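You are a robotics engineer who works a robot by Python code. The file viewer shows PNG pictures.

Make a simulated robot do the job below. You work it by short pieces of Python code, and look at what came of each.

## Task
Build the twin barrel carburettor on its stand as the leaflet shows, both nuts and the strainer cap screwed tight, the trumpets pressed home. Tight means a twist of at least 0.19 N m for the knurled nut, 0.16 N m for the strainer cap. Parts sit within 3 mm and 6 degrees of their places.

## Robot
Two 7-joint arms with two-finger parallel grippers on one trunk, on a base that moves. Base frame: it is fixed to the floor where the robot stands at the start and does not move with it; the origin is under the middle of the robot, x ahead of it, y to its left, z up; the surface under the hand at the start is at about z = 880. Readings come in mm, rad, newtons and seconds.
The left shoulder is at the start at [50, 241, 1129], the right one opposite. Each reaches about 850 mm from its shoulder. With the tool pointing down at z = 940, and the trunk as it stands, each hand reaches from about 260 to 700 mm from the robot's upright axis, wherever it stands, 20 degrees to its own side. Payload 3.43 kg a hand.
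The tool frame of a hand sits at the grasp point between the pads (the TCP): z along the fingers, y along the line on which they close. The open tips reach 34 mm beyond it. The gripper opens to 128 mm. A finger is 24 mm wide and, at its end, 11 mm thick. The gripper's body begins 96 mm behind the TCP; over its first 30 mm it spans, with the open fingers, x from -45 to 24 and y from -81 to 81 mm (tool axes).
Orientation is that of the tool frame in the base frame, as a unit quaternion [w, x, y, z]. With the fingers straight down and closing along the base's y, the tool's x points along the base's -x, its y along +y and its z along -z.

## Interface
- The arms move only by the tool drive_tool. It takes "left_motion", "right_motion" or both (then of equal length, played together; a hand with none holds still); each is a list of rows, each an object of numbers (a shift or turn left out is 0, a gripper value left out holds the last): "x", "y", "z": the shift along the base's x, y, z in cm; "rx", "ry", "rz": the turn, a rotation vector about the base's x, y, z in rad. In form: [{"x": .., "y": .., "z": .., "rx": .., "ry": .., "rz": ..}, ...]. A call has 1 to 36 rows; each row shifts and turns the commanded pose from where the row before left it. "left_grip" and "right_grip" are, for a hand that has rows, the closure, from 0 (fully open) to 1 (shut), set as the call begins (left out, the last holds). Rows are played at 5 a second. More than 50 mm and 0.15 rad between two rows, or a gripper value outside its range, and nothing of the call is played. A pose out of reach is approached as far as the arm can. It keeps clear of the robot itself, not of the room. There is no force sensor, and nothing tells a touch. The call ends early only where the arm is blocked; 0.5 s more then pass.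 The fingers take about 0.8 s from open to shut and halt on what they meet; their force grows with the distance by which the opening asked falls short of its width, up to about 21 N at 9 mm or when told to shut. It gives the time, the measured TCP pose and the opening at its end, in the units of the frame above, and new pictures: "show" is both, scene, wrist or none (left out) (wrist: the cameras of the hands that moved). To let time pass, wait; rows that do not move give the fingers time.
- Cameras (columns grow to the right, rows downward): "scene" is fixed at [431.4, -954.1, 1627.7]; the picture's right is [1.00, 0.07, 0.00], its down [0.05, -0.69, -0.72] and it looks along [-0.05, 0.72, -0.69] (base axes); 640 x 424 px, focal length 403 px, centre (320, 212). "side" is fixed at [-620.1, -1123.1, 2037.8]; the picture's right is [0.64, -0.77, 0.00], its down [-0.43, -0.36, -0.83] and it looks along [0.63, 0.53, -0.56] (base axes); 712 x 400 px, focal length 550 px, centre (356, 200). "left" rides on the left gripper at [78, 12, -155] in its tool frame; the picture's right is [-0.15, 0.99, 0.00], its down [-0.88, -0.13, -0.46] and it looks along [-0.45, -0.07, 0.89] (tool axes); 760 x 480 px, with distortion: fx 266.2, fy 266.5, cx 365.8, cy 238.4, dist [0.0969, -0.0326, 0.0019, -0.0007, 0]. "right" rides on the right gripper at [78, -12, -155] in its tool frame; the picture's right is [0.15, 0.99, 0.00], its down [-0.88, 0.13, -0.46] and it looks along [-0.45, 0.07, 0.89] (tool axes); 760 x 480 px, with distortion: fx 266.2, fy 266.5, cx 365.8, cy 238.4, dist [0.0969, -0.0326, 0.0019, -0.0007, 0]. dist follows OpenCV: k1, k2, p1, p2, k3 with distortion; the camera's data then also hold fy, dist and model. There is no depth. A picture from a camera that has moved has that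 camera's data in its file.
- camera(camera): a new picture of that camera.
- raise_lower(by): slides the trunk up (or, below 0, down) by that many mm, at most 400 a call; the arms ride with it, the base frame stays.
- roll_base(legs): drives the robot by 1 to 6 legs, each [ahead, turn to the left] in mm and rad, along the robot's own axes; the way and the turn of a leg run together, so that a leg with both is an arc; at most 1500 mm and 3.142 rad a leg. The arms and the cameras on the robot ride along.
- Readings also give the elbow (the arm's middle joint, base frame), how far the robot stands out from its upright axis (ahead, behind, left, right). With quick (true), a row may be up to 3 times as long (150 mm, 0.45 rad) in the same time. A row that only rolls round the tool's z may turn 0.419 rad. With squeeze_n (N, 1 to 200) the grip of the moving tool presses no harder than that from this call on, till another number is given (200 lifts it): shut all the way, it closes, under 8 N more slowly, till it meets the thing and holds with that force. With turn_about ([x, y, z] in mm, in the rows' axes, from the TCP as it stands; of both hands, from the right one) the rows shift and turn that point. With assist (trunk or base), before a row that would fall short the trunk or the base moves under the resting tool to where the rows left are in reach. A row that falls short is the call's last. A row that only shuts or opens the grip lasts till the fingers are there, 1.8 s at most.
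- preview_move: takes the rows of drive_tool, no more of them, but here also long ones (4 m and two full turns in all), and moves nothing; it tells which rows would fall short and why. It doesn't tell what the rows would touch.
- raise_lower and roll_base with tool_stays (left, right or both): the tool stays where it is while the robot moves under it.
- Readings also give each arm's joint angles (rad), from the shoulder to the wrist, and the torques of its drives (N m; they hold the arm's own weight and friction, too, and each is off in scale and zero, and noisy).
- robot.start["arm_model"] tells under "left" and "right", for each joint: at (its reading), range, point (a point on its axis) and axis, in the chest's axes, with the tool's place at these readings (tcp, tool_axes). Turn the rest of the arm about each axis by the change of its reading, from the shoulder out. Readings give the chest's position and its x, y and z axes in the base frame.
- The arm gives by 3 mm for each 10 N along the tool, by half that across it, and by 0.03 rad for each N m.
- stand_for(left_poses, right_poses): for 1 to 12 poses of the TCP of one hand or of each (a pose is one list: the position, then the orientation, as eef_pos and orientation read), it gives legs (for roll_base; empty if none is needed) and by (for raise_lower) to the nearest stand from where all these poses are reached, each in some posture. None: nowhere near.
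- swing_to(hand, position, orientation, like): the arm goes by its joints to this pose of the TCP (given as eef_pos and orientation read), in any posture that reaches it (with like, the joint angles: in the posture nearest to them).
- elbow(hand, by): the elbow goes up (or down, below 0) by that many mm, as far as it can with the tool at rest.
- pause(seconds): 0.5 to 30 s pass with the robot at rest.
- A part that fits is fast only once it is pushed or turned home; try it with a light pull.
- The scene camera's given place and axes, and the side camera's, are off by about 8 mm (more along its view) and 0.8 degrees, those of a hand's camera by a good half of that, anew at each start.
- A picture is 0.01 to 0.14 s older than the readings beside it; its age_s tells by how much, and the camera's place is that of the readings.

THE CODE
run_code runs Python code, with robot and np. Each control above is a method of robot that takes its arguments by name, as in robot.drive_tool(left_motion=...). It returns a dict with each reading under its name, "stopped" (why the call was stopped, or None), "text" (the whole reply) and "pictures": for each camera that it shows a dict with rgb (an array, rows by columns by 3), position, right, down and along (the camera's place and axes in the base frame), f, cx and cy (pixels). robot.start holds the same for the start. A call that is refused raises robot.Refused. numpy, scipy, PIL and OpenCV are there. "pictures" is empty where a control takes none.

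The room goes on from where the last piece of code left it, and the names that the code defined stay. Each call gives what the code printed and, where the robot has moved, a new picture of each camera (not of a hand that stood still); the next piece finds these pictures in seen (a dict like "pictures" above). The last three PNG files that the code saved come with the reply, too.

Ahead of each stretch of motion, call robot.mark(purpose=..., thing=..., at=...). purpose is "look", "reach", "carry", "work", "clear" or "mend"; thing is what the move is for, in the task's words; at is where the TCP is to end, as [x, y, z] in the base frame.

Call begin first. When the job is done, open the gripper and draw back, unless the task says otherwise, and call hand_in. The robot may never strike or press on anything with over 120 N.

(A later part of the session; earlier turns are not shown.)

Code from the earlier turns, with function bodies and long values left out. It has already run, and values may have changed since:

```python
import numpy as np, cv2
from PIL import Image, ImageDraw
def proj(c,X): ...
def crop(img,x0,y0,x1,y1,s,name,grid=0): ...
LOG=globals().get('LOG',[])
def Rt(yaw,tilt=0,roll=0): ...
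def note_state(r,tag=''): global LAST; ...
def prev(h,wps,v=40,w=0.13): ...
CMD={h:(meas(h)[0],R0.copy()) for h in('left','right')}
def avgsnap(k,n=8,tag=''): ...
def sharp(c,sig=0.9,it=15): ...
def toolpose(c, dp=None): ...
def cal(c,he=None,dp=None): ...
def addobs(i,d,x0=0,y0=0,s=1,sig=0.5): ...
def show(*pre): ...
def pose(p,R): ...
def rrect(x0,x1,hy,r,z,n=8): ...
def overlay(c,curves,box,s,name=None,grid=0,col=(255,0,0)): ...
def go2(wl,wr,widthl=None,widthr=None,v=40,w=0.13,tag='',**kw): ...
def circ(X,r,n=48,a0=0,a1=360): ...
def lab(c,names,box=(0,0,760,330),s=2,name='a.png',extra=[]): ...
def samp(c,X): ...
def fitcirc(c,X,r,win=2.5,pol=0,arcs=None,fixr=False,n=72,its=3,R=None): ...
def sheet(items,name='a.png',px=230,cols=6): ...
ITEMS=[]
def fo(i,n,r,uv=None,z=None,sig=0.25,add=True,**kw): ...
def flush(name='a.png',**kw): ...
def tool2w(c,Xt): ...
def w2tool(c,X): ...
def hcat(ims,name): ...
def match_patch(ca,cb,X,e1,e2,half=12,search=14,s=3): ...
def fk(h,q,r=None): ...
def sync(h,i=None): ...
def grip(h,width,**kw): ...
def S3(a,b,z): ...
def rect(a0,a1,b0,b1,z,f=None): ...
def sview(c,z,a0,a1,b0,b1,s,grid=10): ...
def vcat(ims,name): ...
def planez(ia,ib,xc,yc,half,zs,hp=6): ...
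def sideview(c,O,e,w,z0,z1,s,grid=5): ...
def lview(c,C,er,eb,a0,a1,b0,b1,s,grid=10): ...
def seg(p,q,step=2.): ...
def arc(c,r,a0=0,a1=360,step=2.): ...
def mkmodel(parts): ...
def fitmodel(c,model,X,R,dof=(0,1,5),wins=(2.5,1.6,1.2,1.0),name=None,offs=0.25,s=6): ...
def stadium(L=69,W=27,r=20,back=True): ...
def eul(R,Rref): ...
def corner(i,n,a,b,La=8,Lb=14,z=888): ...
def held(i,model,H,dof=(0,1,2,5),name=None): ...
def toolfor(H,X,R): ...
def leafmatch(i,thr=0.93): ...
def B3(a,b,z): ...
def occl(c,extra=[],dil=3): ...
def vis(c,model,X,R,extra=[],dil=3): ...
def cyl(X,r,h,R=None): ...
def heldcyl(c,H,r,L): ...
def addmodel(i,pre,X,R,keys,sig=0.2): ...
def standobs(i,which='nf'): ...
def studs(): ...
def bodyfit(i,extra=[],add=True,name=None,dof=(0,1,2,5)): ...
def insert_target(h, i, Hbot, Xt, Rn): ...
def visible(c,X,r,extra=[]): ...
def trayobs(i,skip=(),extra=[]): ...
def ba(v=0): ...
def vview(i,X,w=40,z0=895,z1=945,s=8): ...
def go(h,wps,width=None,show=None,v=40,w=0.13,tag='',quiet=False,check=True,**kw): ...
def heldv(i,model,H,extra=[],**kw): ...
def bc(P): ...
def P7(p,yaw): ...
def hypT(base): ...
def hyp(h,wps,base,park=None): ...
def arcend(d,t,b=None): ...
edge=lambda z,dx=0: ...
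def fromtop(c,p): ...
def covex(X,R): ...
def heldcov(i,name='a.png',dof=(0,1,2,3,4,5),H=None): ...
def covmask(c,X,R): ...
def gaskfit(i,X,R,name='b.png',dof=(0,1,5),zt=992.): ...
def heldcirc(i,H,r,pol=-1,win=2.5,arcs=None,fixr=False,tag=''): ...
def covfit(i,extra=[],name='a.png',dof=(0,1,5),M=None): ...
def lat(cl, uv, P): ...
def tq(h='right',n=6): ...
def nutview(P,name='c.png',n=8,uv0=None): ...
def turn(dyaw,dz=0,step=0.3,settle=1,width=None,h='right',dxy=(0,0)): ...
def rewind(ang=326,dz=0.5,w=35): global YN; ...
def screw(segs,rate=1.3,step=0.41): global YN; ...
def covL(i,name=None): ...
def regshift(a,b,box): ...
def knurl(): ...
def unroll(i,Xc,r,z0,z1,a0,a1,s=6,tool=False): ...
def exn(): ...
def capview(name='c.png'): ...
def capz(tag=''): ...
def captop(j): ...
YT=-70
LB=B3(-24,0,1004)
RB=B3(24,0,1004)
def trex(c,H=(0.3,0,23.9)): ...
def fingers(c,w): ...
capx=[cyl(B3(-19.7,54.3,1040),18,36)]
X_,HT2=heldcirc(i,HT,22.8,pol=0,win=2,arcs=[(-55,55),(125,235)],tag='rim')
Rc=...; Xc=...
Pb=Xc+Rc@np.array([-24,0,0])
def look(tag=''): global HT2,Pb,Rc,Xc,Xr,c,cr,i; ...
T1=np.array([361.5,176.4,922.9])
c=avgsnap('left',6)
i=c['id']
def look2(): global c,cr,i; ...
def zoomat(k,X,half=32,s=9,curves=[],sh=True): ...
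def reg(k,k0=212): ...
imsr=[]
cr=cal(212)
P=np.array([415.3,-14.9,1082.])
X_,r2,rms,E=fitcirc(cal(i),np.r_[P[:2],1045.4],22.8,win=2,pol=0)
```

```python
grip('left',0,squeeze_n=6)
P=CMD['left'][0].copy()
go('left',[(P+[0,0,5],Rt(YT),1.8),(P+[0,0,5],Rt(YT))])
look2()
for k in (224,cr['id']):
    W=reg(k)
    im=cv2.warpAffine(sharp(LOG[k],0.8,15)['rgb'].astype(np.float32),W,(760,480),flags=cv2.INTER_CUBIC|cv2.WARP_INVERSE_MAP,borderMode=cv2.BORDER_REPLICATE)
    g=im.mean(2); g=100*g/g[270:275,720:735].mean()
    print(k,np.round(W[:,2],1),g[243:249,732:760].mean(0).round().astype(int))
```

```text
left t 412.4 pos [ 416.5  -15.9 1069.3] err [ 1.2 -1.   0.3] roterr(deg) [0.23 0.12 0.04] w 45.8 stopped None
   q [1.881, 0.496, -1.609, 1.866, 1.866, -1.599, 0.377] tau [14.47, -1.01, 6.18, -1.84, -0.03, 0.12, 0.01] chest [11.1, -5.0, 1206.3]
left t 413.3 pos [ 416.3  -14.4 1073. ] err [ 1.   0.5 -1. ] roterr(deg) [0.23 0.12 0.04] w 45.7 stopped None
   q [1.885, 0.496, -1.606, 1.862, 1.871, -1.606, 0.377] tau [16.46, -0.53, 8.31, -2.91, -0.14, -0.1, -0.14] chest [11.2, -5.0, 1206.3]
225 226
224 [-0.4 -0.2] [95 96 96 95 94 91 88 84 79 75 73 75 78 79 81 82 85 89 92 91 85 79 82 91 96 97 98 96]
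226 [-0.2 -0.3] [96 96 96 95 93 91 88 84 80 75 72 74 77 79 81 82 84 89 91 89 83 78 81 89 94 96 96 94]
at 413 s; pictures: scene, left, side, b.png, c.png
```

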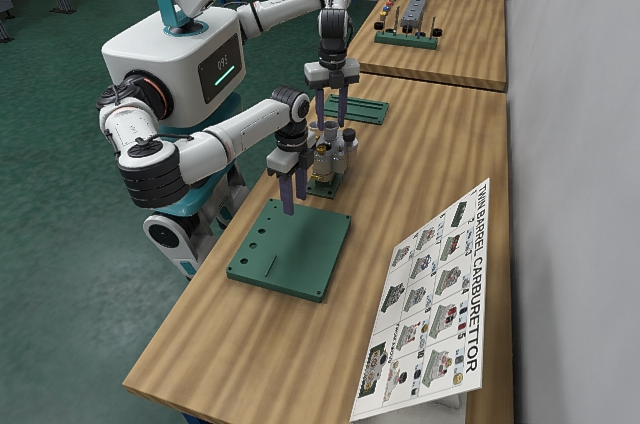

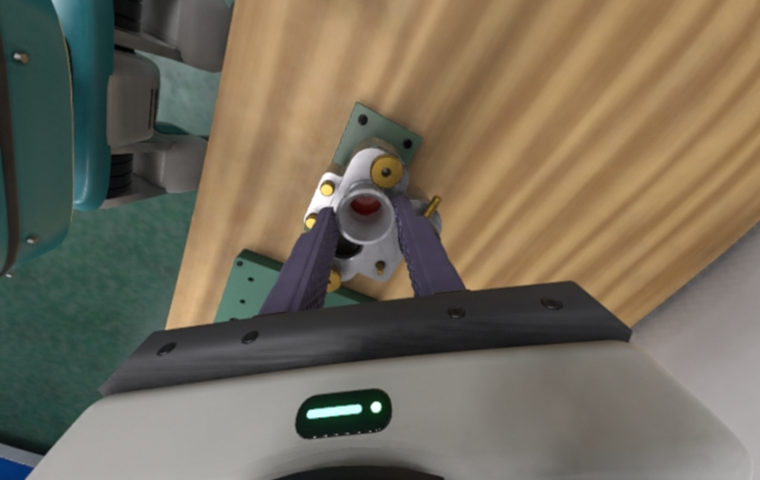

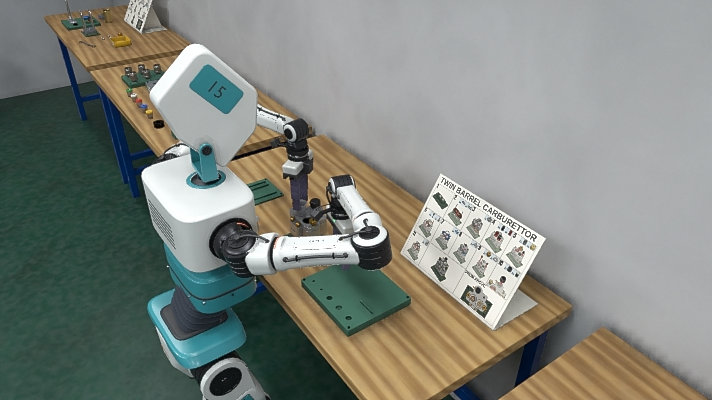

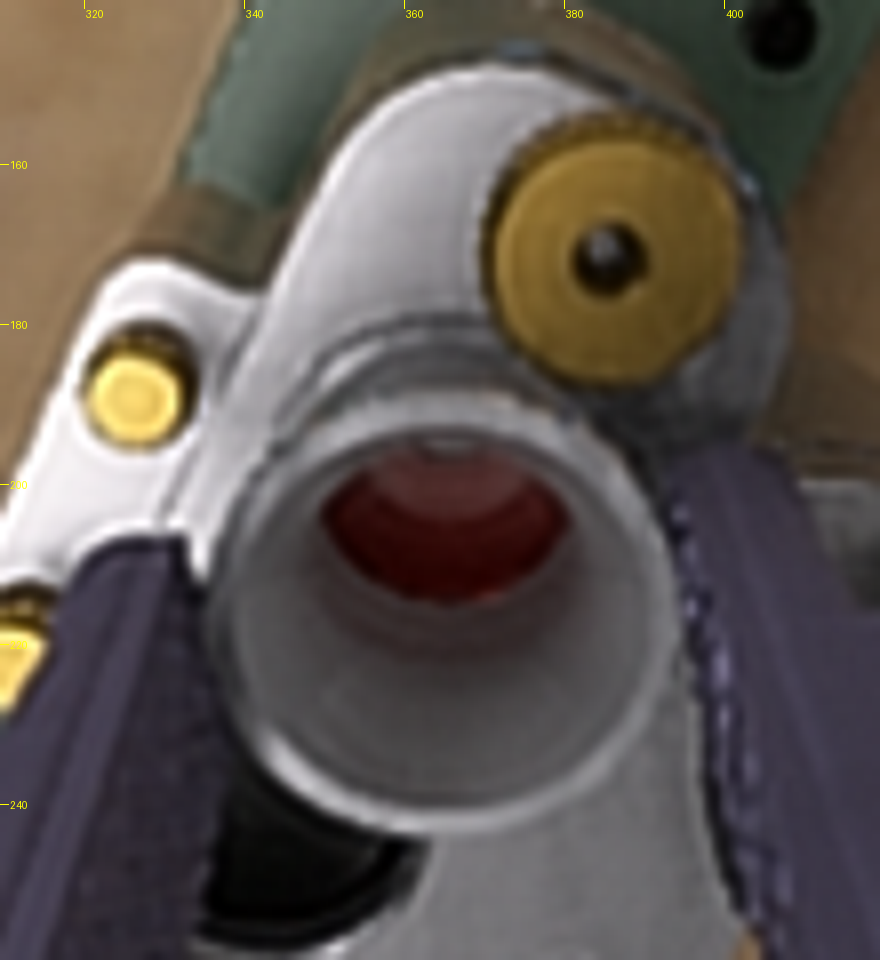

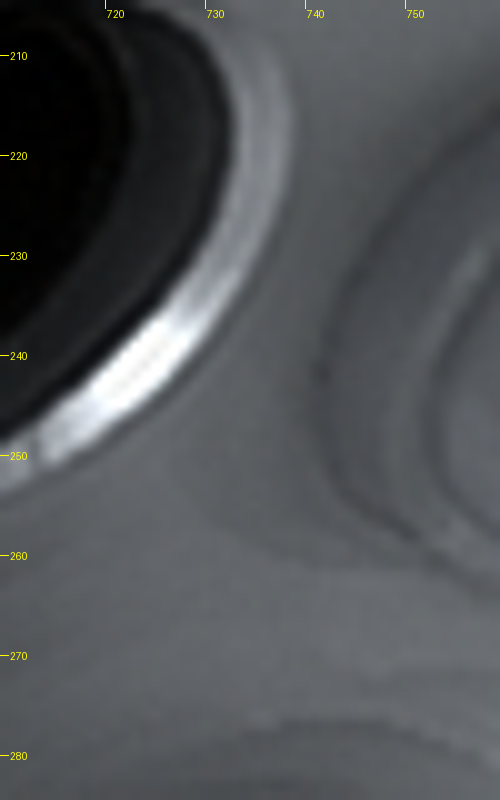

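```python
YU=-105.5
P=CMD['left'][0].copy(); RBm=Xc+Rc@np.array([24,0,0]); print(RBm,RB)
wp=[(P+[0,0,0.5],Rt(YT)),(P+[0,0,1],Rt(YT)),(P+[0,0,24],Rt(YT),12),((400,50,1100),Rt(YT-14)),((372,140,1060),Rt(YU+4)),((T1[0],T1[1],1000),Rt(YU)),((T1[0],T1[1],972),Rt(YU)),((T1[0],T1[1],947),Rt(YU),14)]
r=prev('left',wp+[((T1[0],T1[1],1000),Rt(YU)),((375,100,1100),Rt(YU)),((390,20,1130),Rt(YU)),((403,-61,1130),Rt(YU)),((403,-61,1060),Rt(YU))])
```

```text
[ 401.85  -62.   1002.25] [ 402.95  -60.97 1004.  ]
28 every row is in reach
at 413 s; pictures: scene, side
```

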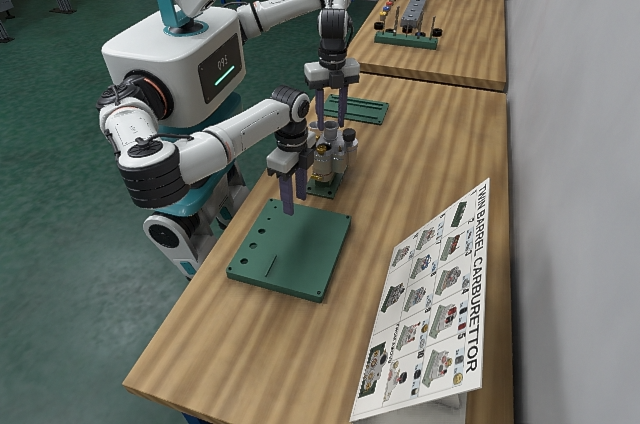

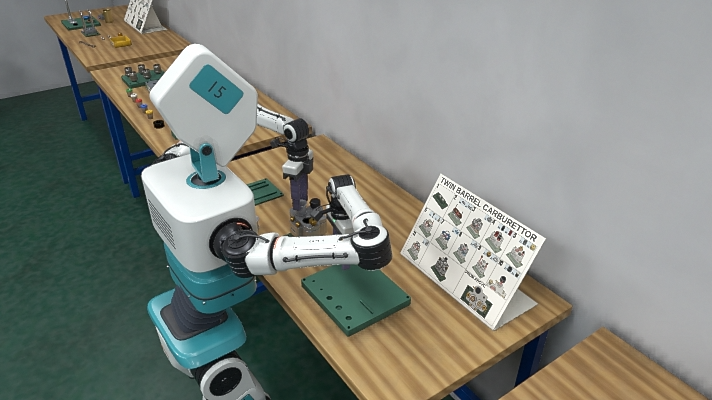

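```python
robot.mark(purpose='clear',thing='first trumpet',at=[float(P[0]),float(P[1]),float(P[2]+24)])
go('left',wp[:3],width=63,squeeze_n=200,quiet=True)
print(LAST['left_grip_width'])
robot.mark(purpose='reach',thing='second trumpet',at=[float(T1[0]),float(T1[1]),947.])
go('left',wp[3:]+[((T1[0],T1[1],947),Rt(YU))])
c=avgsnap('left',4); i=c['id']; print(i, toolpose(c)[0]); cr=avgsnap('right',6); print(cr['id'])
X_,r2,rms,E=fitcirc(cal(i),T1,22.9,win=3,pol=0); ITEMS.append((cal(i),X_,r2,E,'tr1')); print(X_,r2,rms,'tool',w2tool(c,X_))
flush('a.png')
overlay(sharp(cal(i)),[circ(X_,22.9)],(260,100,500,320),4,'b.png',20)
overlay(sharp(cal(cr['id']),0.8,20),[],(660,190,760,285),8,'c.png',10)
```

```text
62.6
left t 417.4 pos [362.3 176.5 947.8] err [0.8 0.1 0.8] roterr(deg) [0.09 0.07 0.06] w 62.6 stopped None
   q [1.625, 1.225, -1.724, 2.419, 1.506, -1.489, -0.417] tau [9.02, -1.39, 4.94, -0.73, -0.23, 0.1, -0.04] chest [11.5, -2.8, 1204.9]
227 [362.3 176.5 947.8]
228
[361.24 177.39 922.9 ] 22.717200287350767 0.09976399905815911 tool [[ 0.53 -1.22 24.9 ]]
at 417 s; pictures: scene, left, side, a.png, b.png, c.png
```

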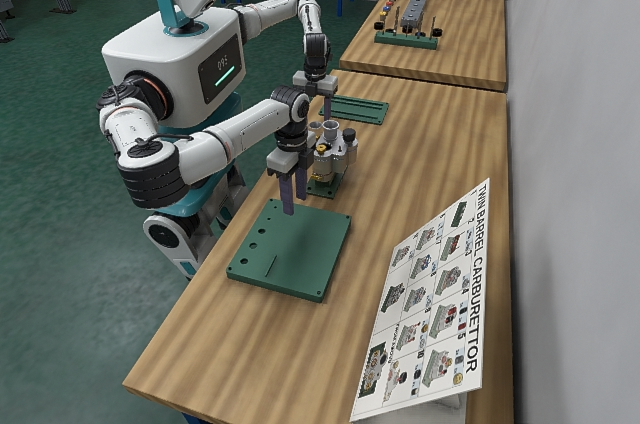

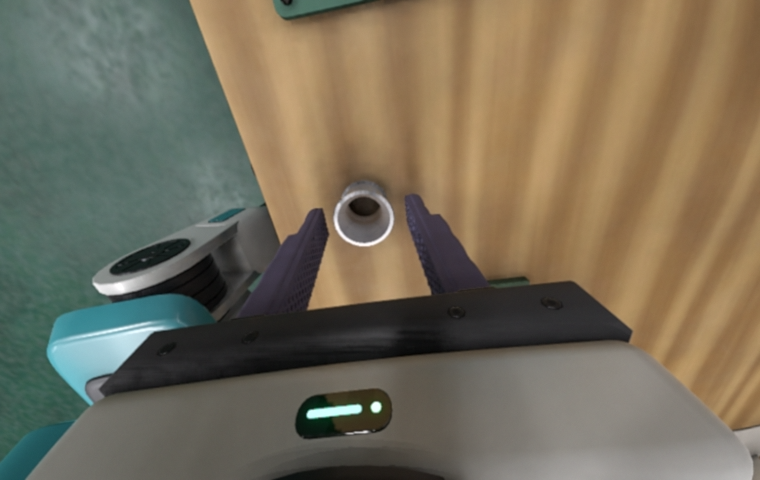

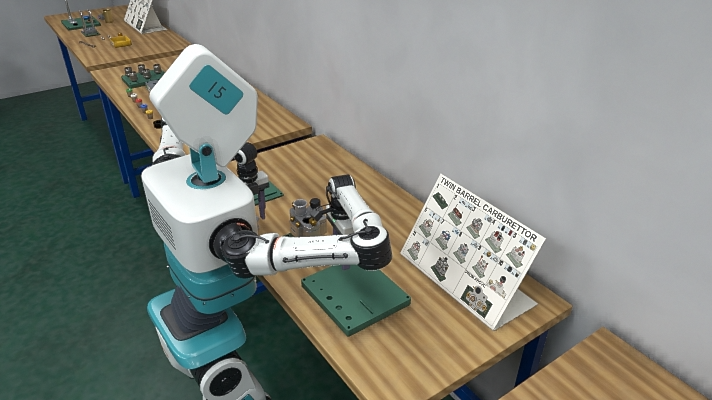

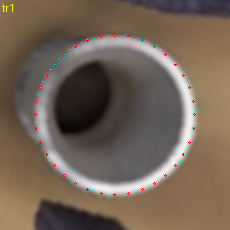

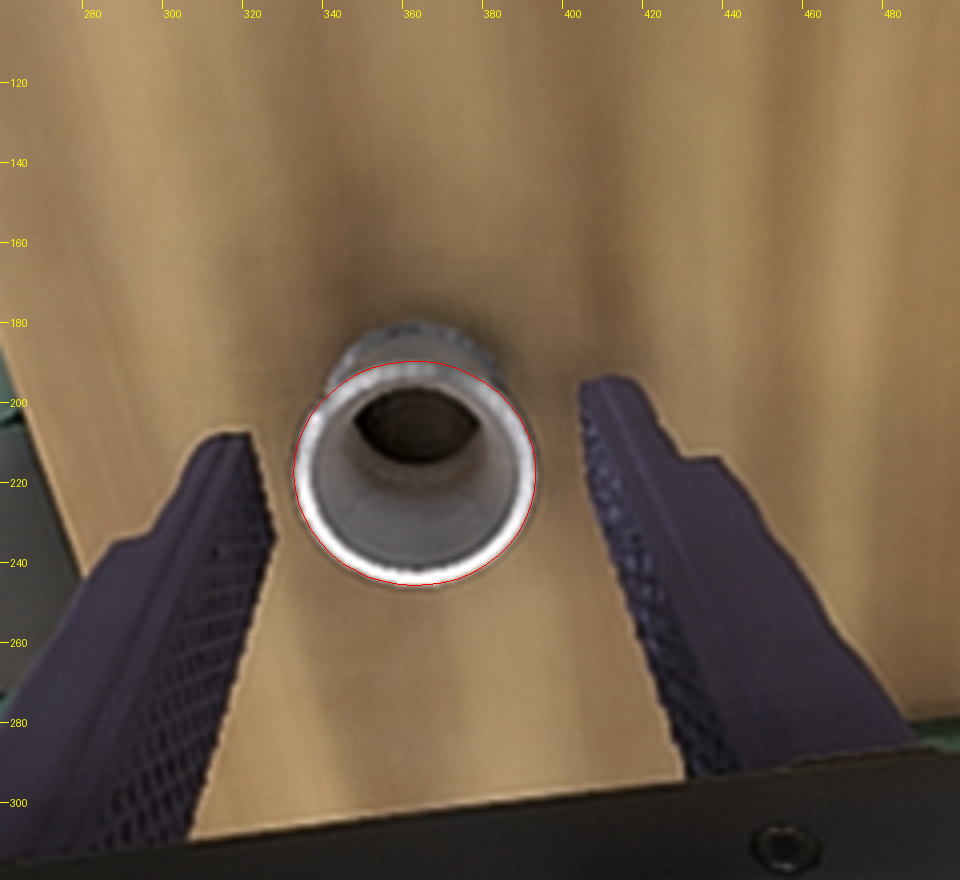

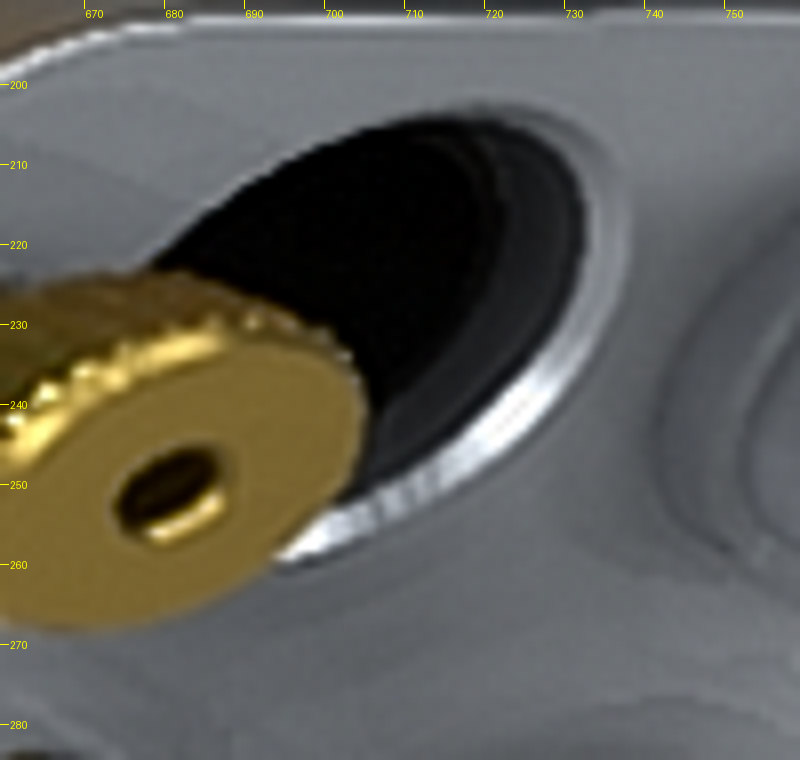

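```python
grip('left',0)
c=avgsnap('left',4); i=c['id']; print(i)
X_,HT=heldcirc(i,(0.4,0,24.8),22.8,pol=0,win=2,arcs=[(-55,55),(125,235)],tag='rim')
ITEMS.clear()
overlay(sharp(cal(i)),[circ(X_,22.8)],(300,150,440,270),7,'b.png',20)
```

```text
left t 418.8 pos [362.5 176.4 947.8] err [1.  0.  0.8] roterr(deg) [0.18 0.14 0.06] w 44.7 stopped None
   q [1.625, 1.223, -1.724, 2.417, 1.508, -1.491, -0.417] tau [8.91, -0.91, 4.96, -0.11, -0.14, 0.08, -0.08] chest [11.6, -2.8, 1204.9]
229
  held rim [ 0.71 -0.09 24.8 ] r 22.77 rms 0.12 world [362.53 177.16 923.  ] body [-196.    -99.61  923.  ]
at 419 s; pictures: scene, left, side, b.png
```

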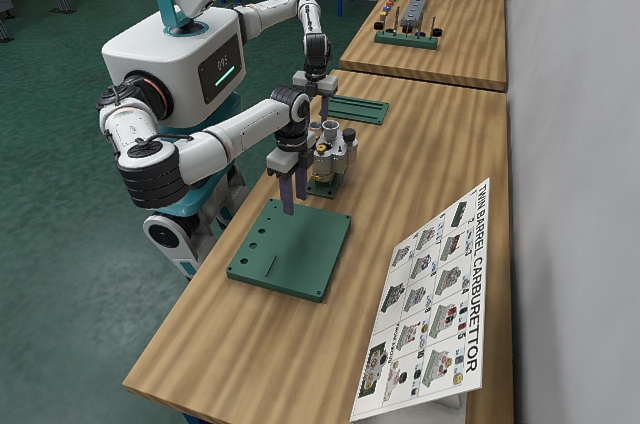

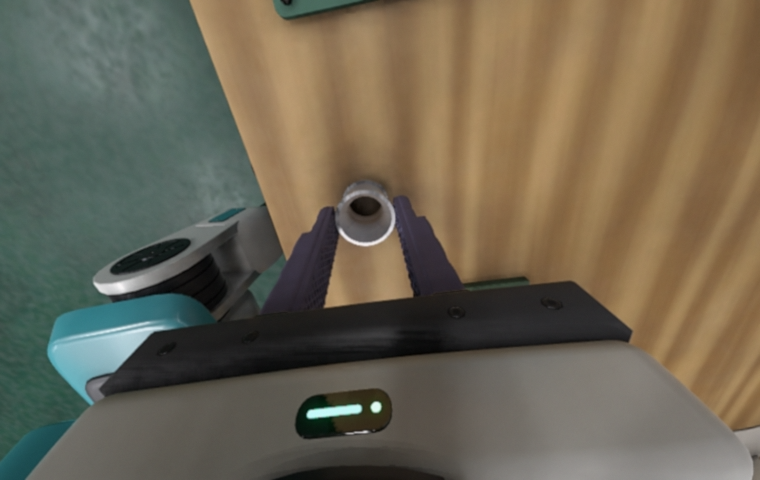

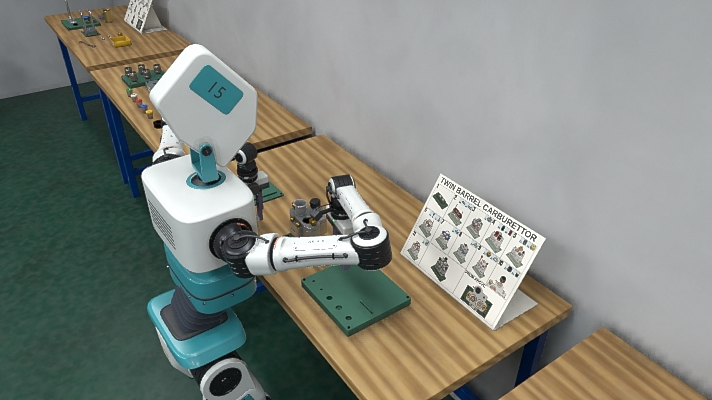

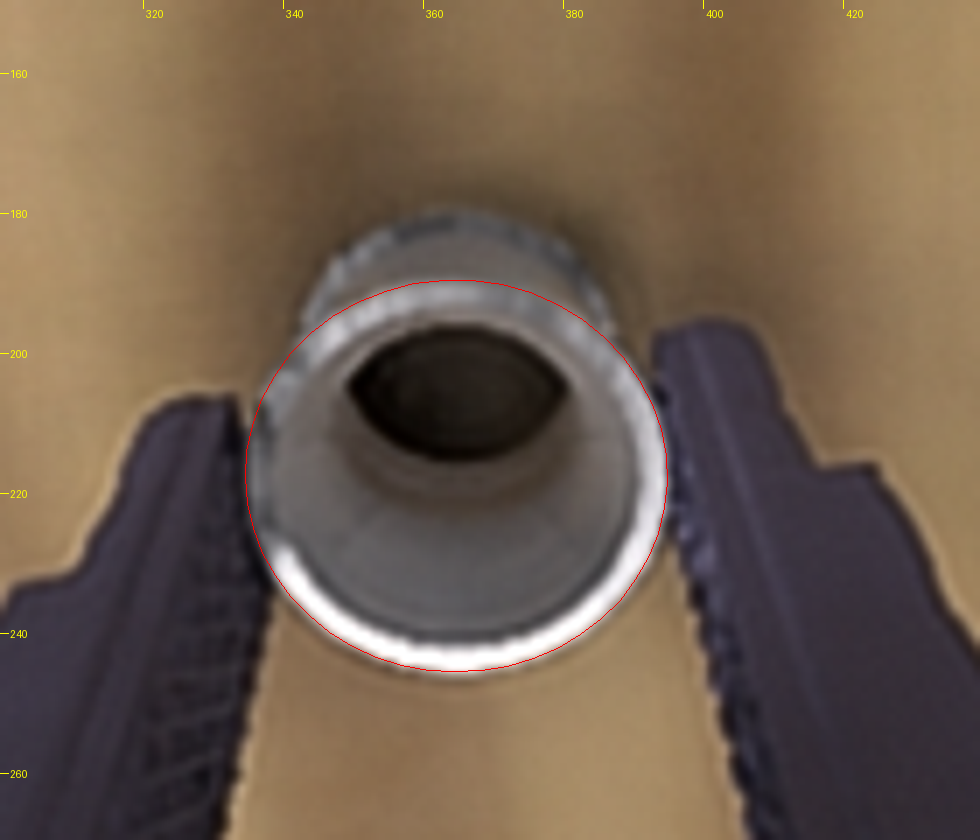

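```python
P=np.array([402.7,-61.2,1100.])
robot.mark(purpose='carry',thing='second trumpet to the right barrel',at=[402.7,-61.4,1070.])
go('left',[((363,174,985),Rt(YU),25),((368,150,1058),Rt(YU)),((378,90,1116),Rt(YU)),((390,15,1131),Rt(YU)),((400,-52,1131),Rt(YU),35),((P[0],P[1],1124),Rt(YU),14),(P,Rt(YU),12),(P,Rt(YU))])
SG=1; EXT=[cyl(B3(-24,0.6,1046),23.5,42)]
def look3(name='/workdir/tmp2.jpg'):
    global i,c,cr,Xc,Rc,Pb,HT2,Xr
    c=avgsnap('left',6); i=c['id']; cr=avgsnap('right',6); print('ids',i,cr['id'])
    Xr,HT2=heldcirc(i,HT,22.8,pol=0,win=2,arcs=[(-55,55),(125,235)],tag='rim'); ITEMS.clear()
    Xc,Rc=covfit(i,extra=[cyl(B3(-58.5,2.5,1025),13.5,19),cyl(B3(58,-0.5,1025),13.5,19)]+capx+trex(LOG[i],HT)+fingers(LOG[i],45)+EXT,name=name,dof=(0,1,2,5))
    Pb=Xc+Rc@np.array([24*SG,0,0]); print('barrel',Pb,bc(Pb),'tool',w2tool(LOG[i],Pb))
    overlay(sharp(cal(i)),[],(290,110,440,270),6,'b.png',20)
    overlay(sharp(cal(cr['id']),0.8,15),[],(650,180,760,300),8,'c.png',10)
look3('a.png')
```

```text
left t 422.0 pos [ 405.2  -62.2 1101.2] err [ 2.5 -1.   1.2] roterr(deg) [0.02 0.16 0.06] w 44.7 stopped None
   q [1.901, 0.34, -1.541, 1.737, 1.906, -1.655, -0.195] tau [14.21, -0.21, 6.25, -2.32, -0.19, 0.07, -0.04] chest [10.8, -4.9, 1208.8]
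ids 230 231
  held rim [ 0.67 -0.07 24.8 ] r 22.85 rms 0.15 world [ 405.26  -61.55 1076.4 ] body [  23.97    2.48 1076.4 ]
   fit med 0.12 px, ok 68/68, off [-0.   -0.31]
  cover [   0.16    1.35 1002.46] [ 0.    0.   -0.71]
barrel [ 403.93  -61.4  1002.46] [  24.16    1.15 1002.46] tool [[ 0.53 -1.24 98.74]]
at 422 s; pictures: scene, left, side, a.png, b.png, c.png
```

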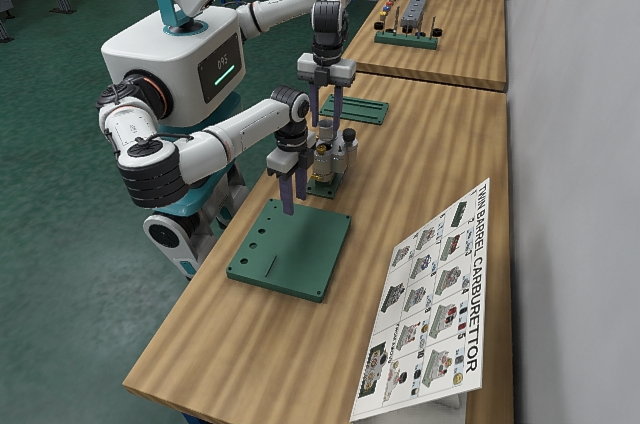

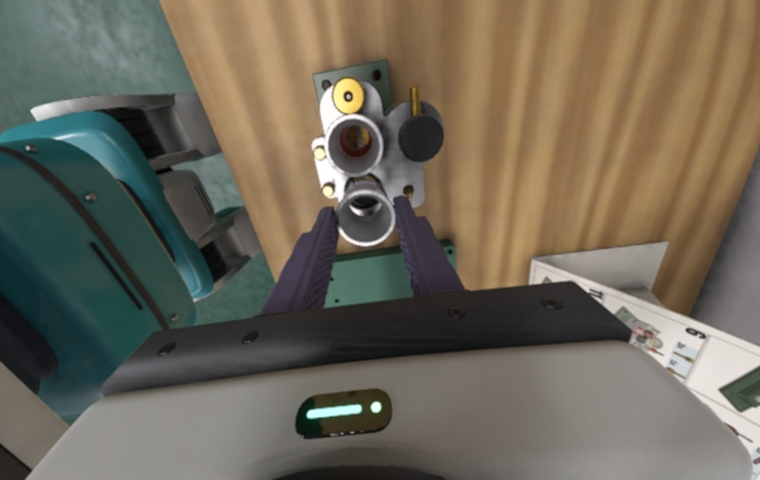

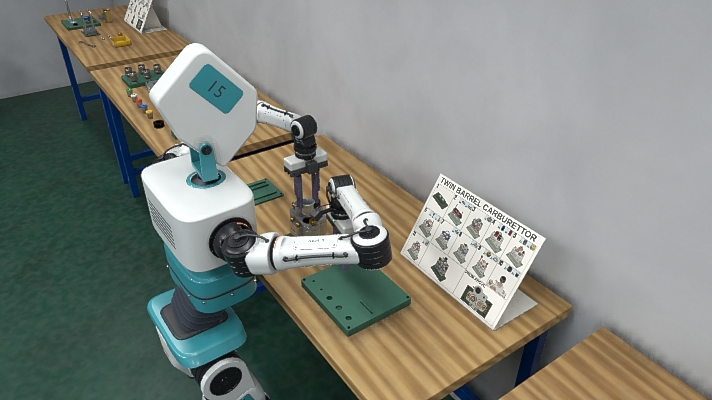

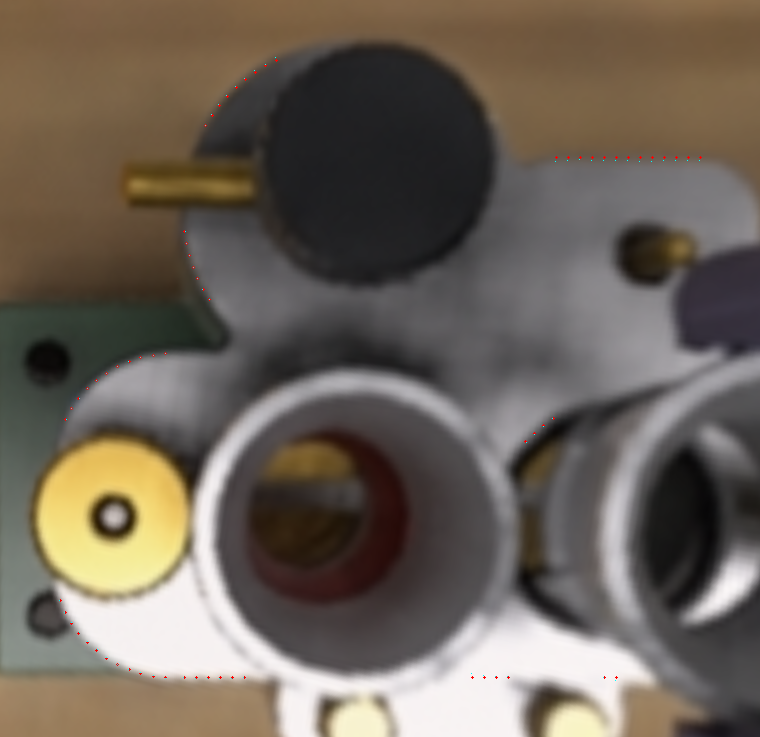

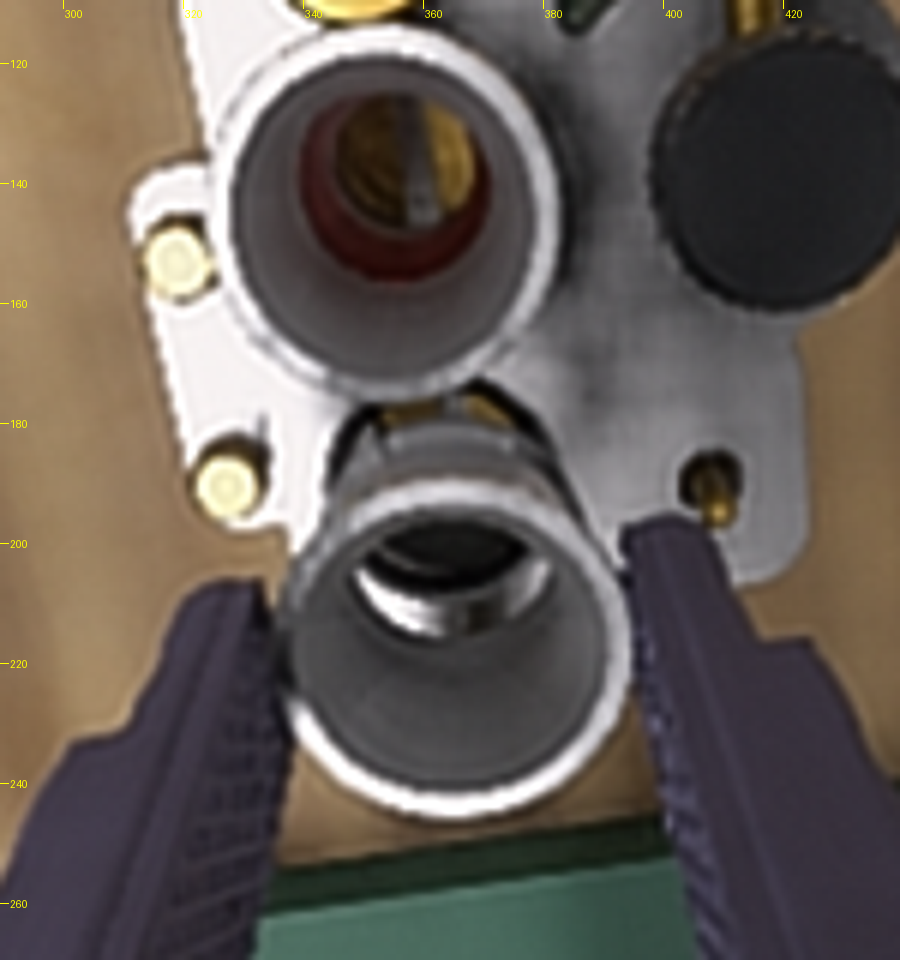

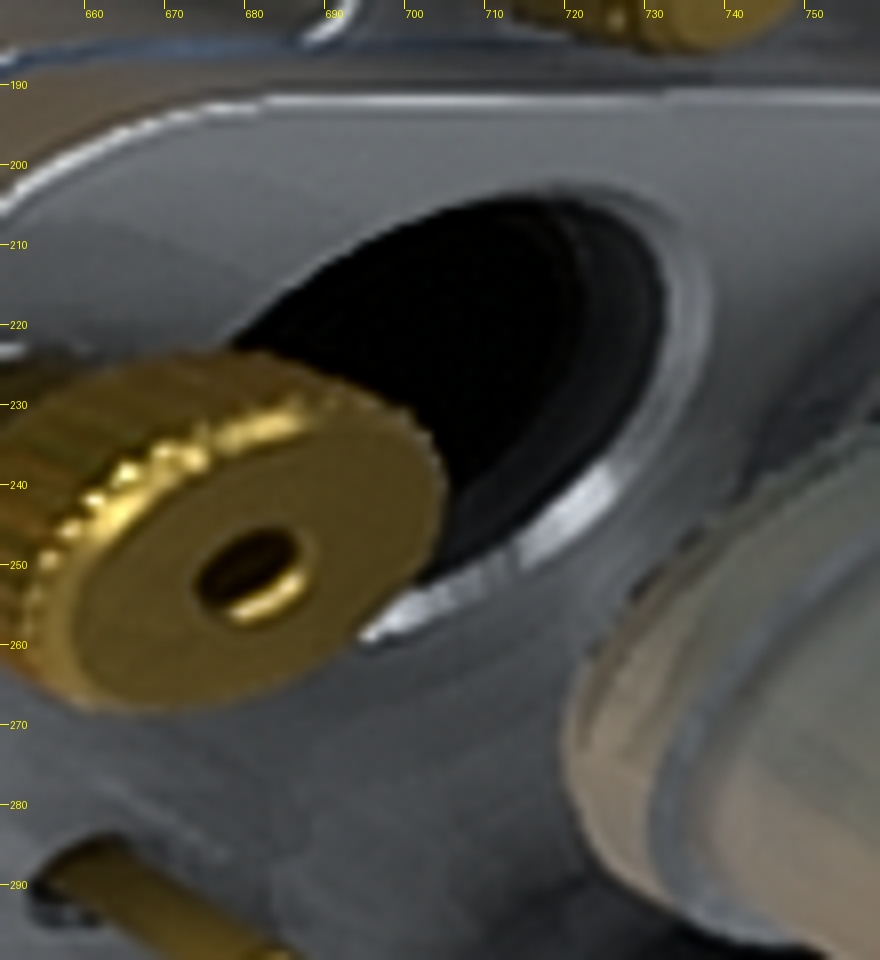

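```python
cr=cal(231); crs=sharp(cr,0.8,20)
Xt=tool2w(LOG[230],[0.67,-0.07,68])[0]; print(Xt)
crs2=dict(crs); crs2['rgb']=np.clip((crs['rgb'].astype(float)-30)*1.9,0,255).astype(np.uint8)
im1=overlay(crs2,[],(712,225,760,305),12,None,10)
# fit the flange's top outer edge, tube base
Xf,rf,rms,E=fitcirc(cr,Xt+[0,0,7],20.5,win=2,pol=0,arcs=[(170,330)]); print('flange top',Xf,bc(Xf),rf,rms)
im2=overlay(crs2,[circ(Xf,rf,90),circ(Xf-[0,0,4],rf,90),circ(Xf-[0,0,7],rf,90),circ(Xf-[0,0,7],18,90)],(712,225,760,305),12,None,10)
hcat([im1,im2],'a.png')
# unwrap the near side on a cylinder
az=np.degrees(np.arctan2(*(cr['position']-Xf)[[1,0]])); print(az)
a=np.radians(az+np.linspace(-100,100,400)); zz=np.linspace(8,-14,264)
G=Xf+np.stack([rf*np.cos(a)[None,:]+0*zz[:,None],rf*np.sin(a)[None,:]+0*zz[:,None],zz[:,None]+0*a[None,:]],2)
uv=proj(cr,G.reshape(-1,3)).astype(np.float32)
U=cv2.remap(crs2['rgb'],uv[:,0].reshape(G.shape[:2]),uv[:,1].reshape(G.shape[:2]),cv2.INTER_CUBIC)
im=Image.fromarray(U).resize((1200,792),Image.BICUBIC); d=ImageDraw.Draw(im)
for z in range(-14,9,2): y=(8-z)*36; d.line([(0,y),(12,y)],fill=(255,255,0)); d.text((14,y-5),str(z),fill=(255,255,0))
im.save('b.png')
```

```text
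[ 405.16  -61.57 1033.2 ]
flange top [ 402.98  -63.83 1040.2 ] [  26.75    0.85 1040.2 ] 19.4946512740109 0.5122292947963716
-127.23084298491791
at 422 s; pictures: a.png, b.png
```

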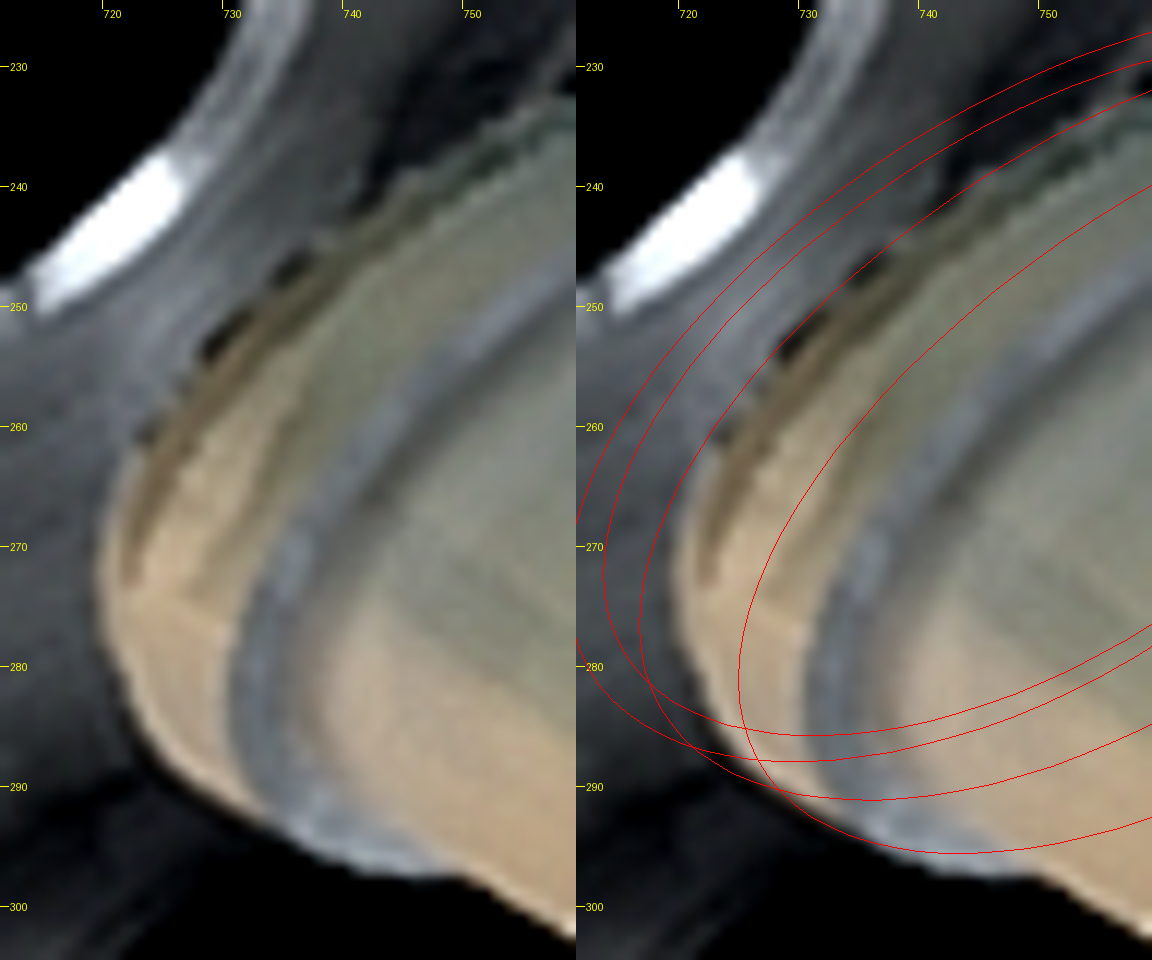

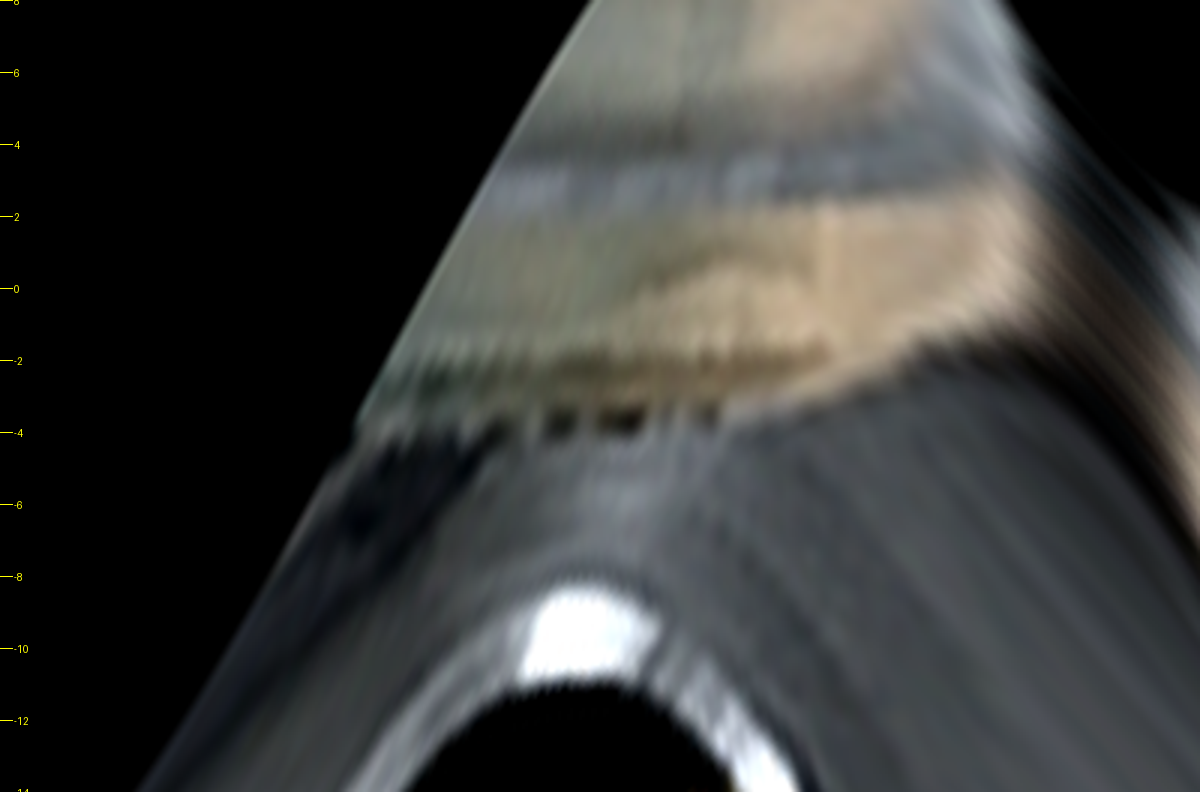

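```python
P=np.array([402.0,-61.0,1076.])
go('left',[(P,Rt(YU),8),(P,Rt(YU))])
look3('a.png')
```

```text
left t 423.1 pos [ 403.3  -61.4 1076.6] err [ 1.3 -0.4  0.6] roterr(deg) [0.09 0.07 0.06] w 44.7 stopped None
   q [1.861, 0.346, -1.566, 1.773, 1.861, -1.618, -0.178] tau [14.01, -0.08, 6.27, -2.41, -0.24, 0.11, -0.14] chest [10.6, -4.9, 1208.8]
ids 232 233
  held rim [ 0.76  0.01 24.8 ] r 22.87 rms 0.17 world [ 403.48  -60.66 1051.8 ] body [  23.56    0.53 1051.8 ]
   fit med 0.16 px, ok 59/59, off [ 0.01  0.   -0.12]
  cover [  -0.23    0.85 1002.35] [ 0.    0.   -0.66]
barrel [ 403.57  -60.9  1002.35] [  23.77    0.68 1002.35] tool [[ 0.54  0.24 74.25]]
at 423 s; pictures: scene, left, side, a.png, b.png, c.png
```

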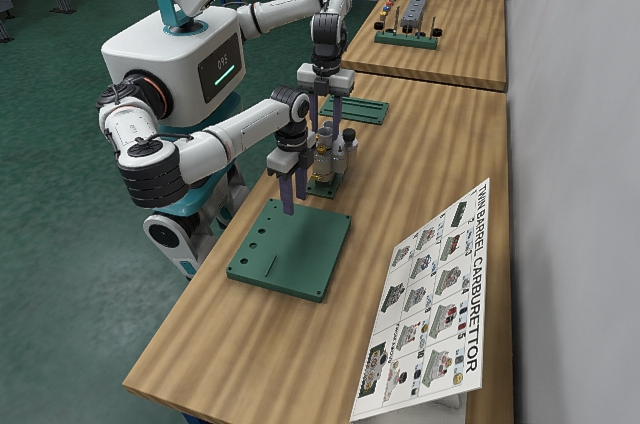

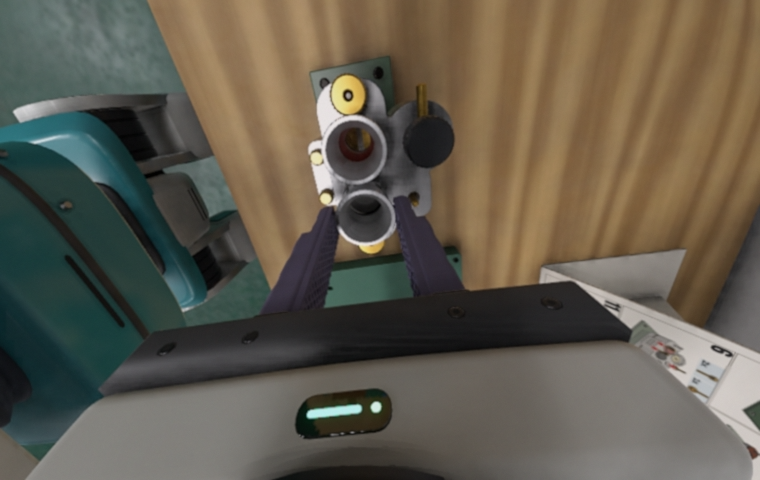

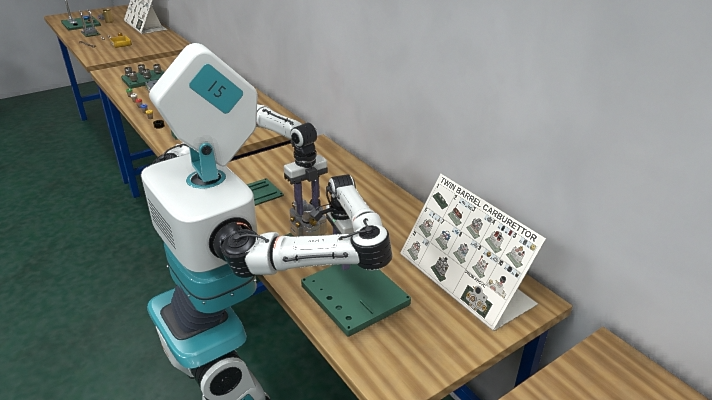

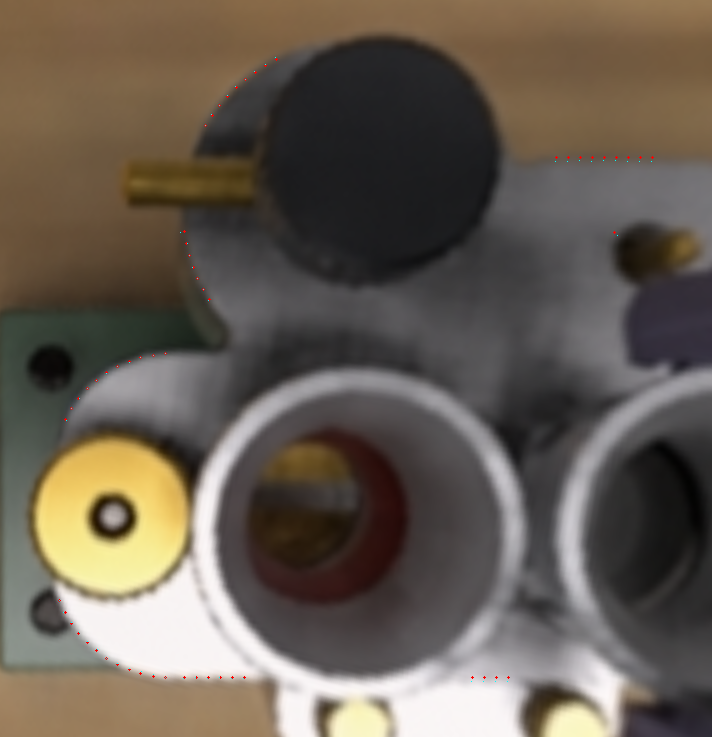

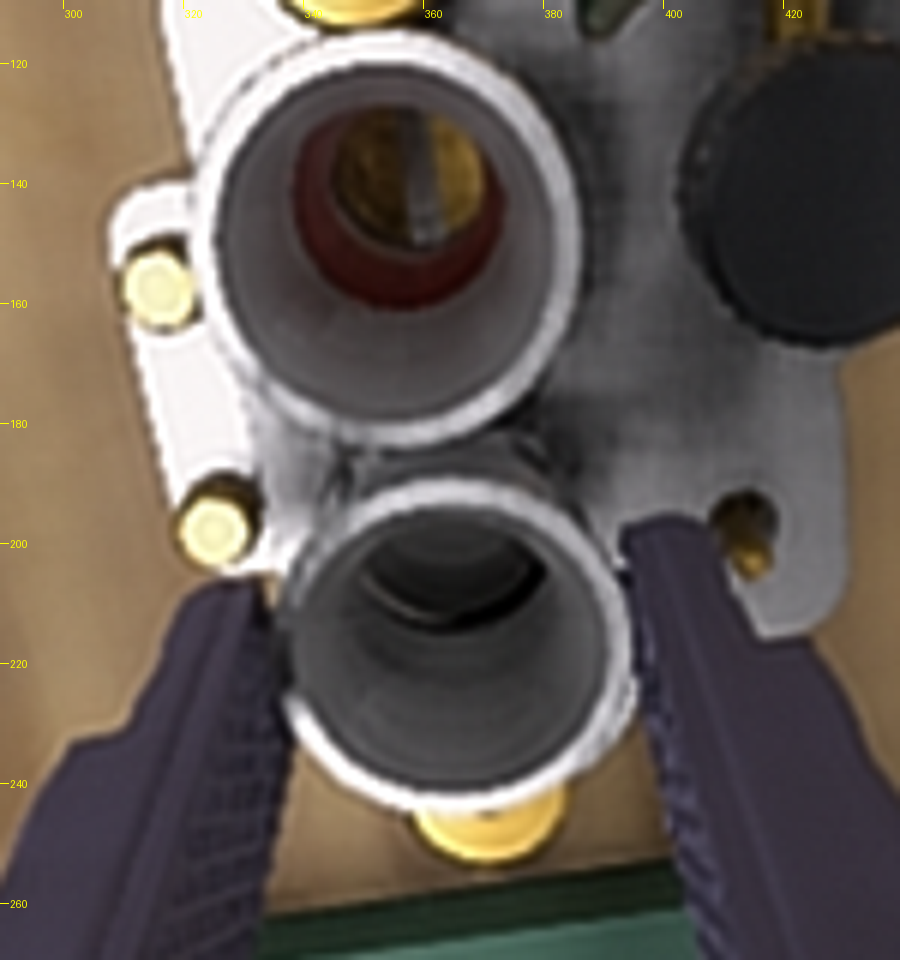

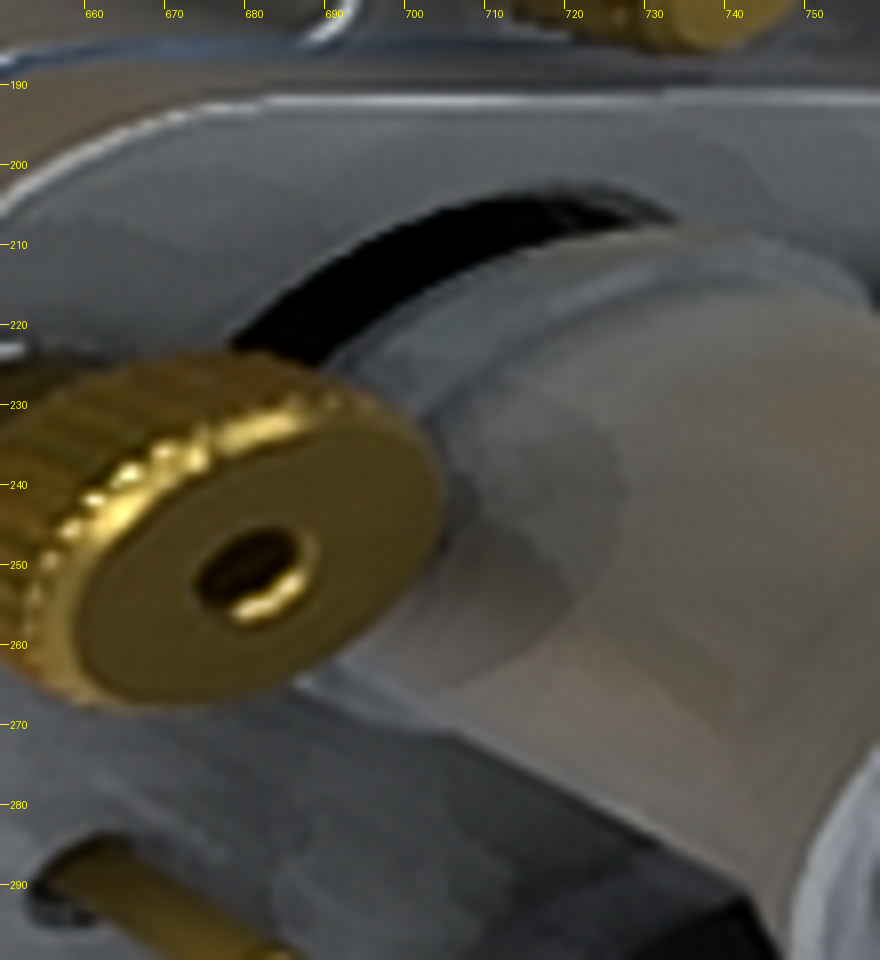

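```python
robot.mark(purpose='work',thing='press the second trumpet home',at=[402.7,-61.2,1069.])
P=np.array([402.1,-61.1,1062.])
go('left',[(P,Rt(YU),3),(P,Rt(YU))])
look3()
def rims(i):
    out=[]
    for a_,arcs in((-24,None),(24,[(40,110),(220,290)])):
        X_,r2,rms,E=fitcirc(cal(i),B3(a_,0.7,1045.4),22.8,win=2.2,pol=-1,arcs=arcs); ITEMS.append((cal(i),X_,r2,E,'rim')); print(a_,bc(X_),round(r2,2),round(rms,2),w2tool(LOG[i],X_))
    flush('a.png',px=400)
rims(i)
```

```text
left t 424.5 pos [ 401.8  -62.4 1067.5] err [-0.3 -1.3  5.5] roterr(deg) [-0.23  0.11 -0.19] w 44.9 stopped None
   q [1.843, 0.353, -1.571, 1.785, 1.841, -1.602, -0.176] tau [9.58, -0.08, 2.43, -1.54, -0.45, -0.08, -0.09] chest [9.9, -4.0, 1208.5]
ids 234 235
  held rim [ 0.25 -0.13 24.8 ] r 23.02 rms 0.22 world [ 401.78  -62.2  1042.7 ] body [  25.49   -0.72 1042.7 ]
   fit med 0.14 px, ok 59/59, off [0.06]
  cover [   1.09    0.32 1001.13] [ 0.    0.   -0.73]
barrel [ 402.68  -62.03 1001.13] [  25.09    0.11 1001.13] tool [[ 0.78  0.62 66.37]]
-24 [ -23.24    0.77 1045.4 ] 22.53 0.15 [[48.99  0.53 21.96]]
24 [  24.34   -0.39 1045.4 ] 22.65 0.16 [[ 1.39  0.19 22.1 ]]
at 425 s; pictures: scene, left, side, b.png, c.png, a.png
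```

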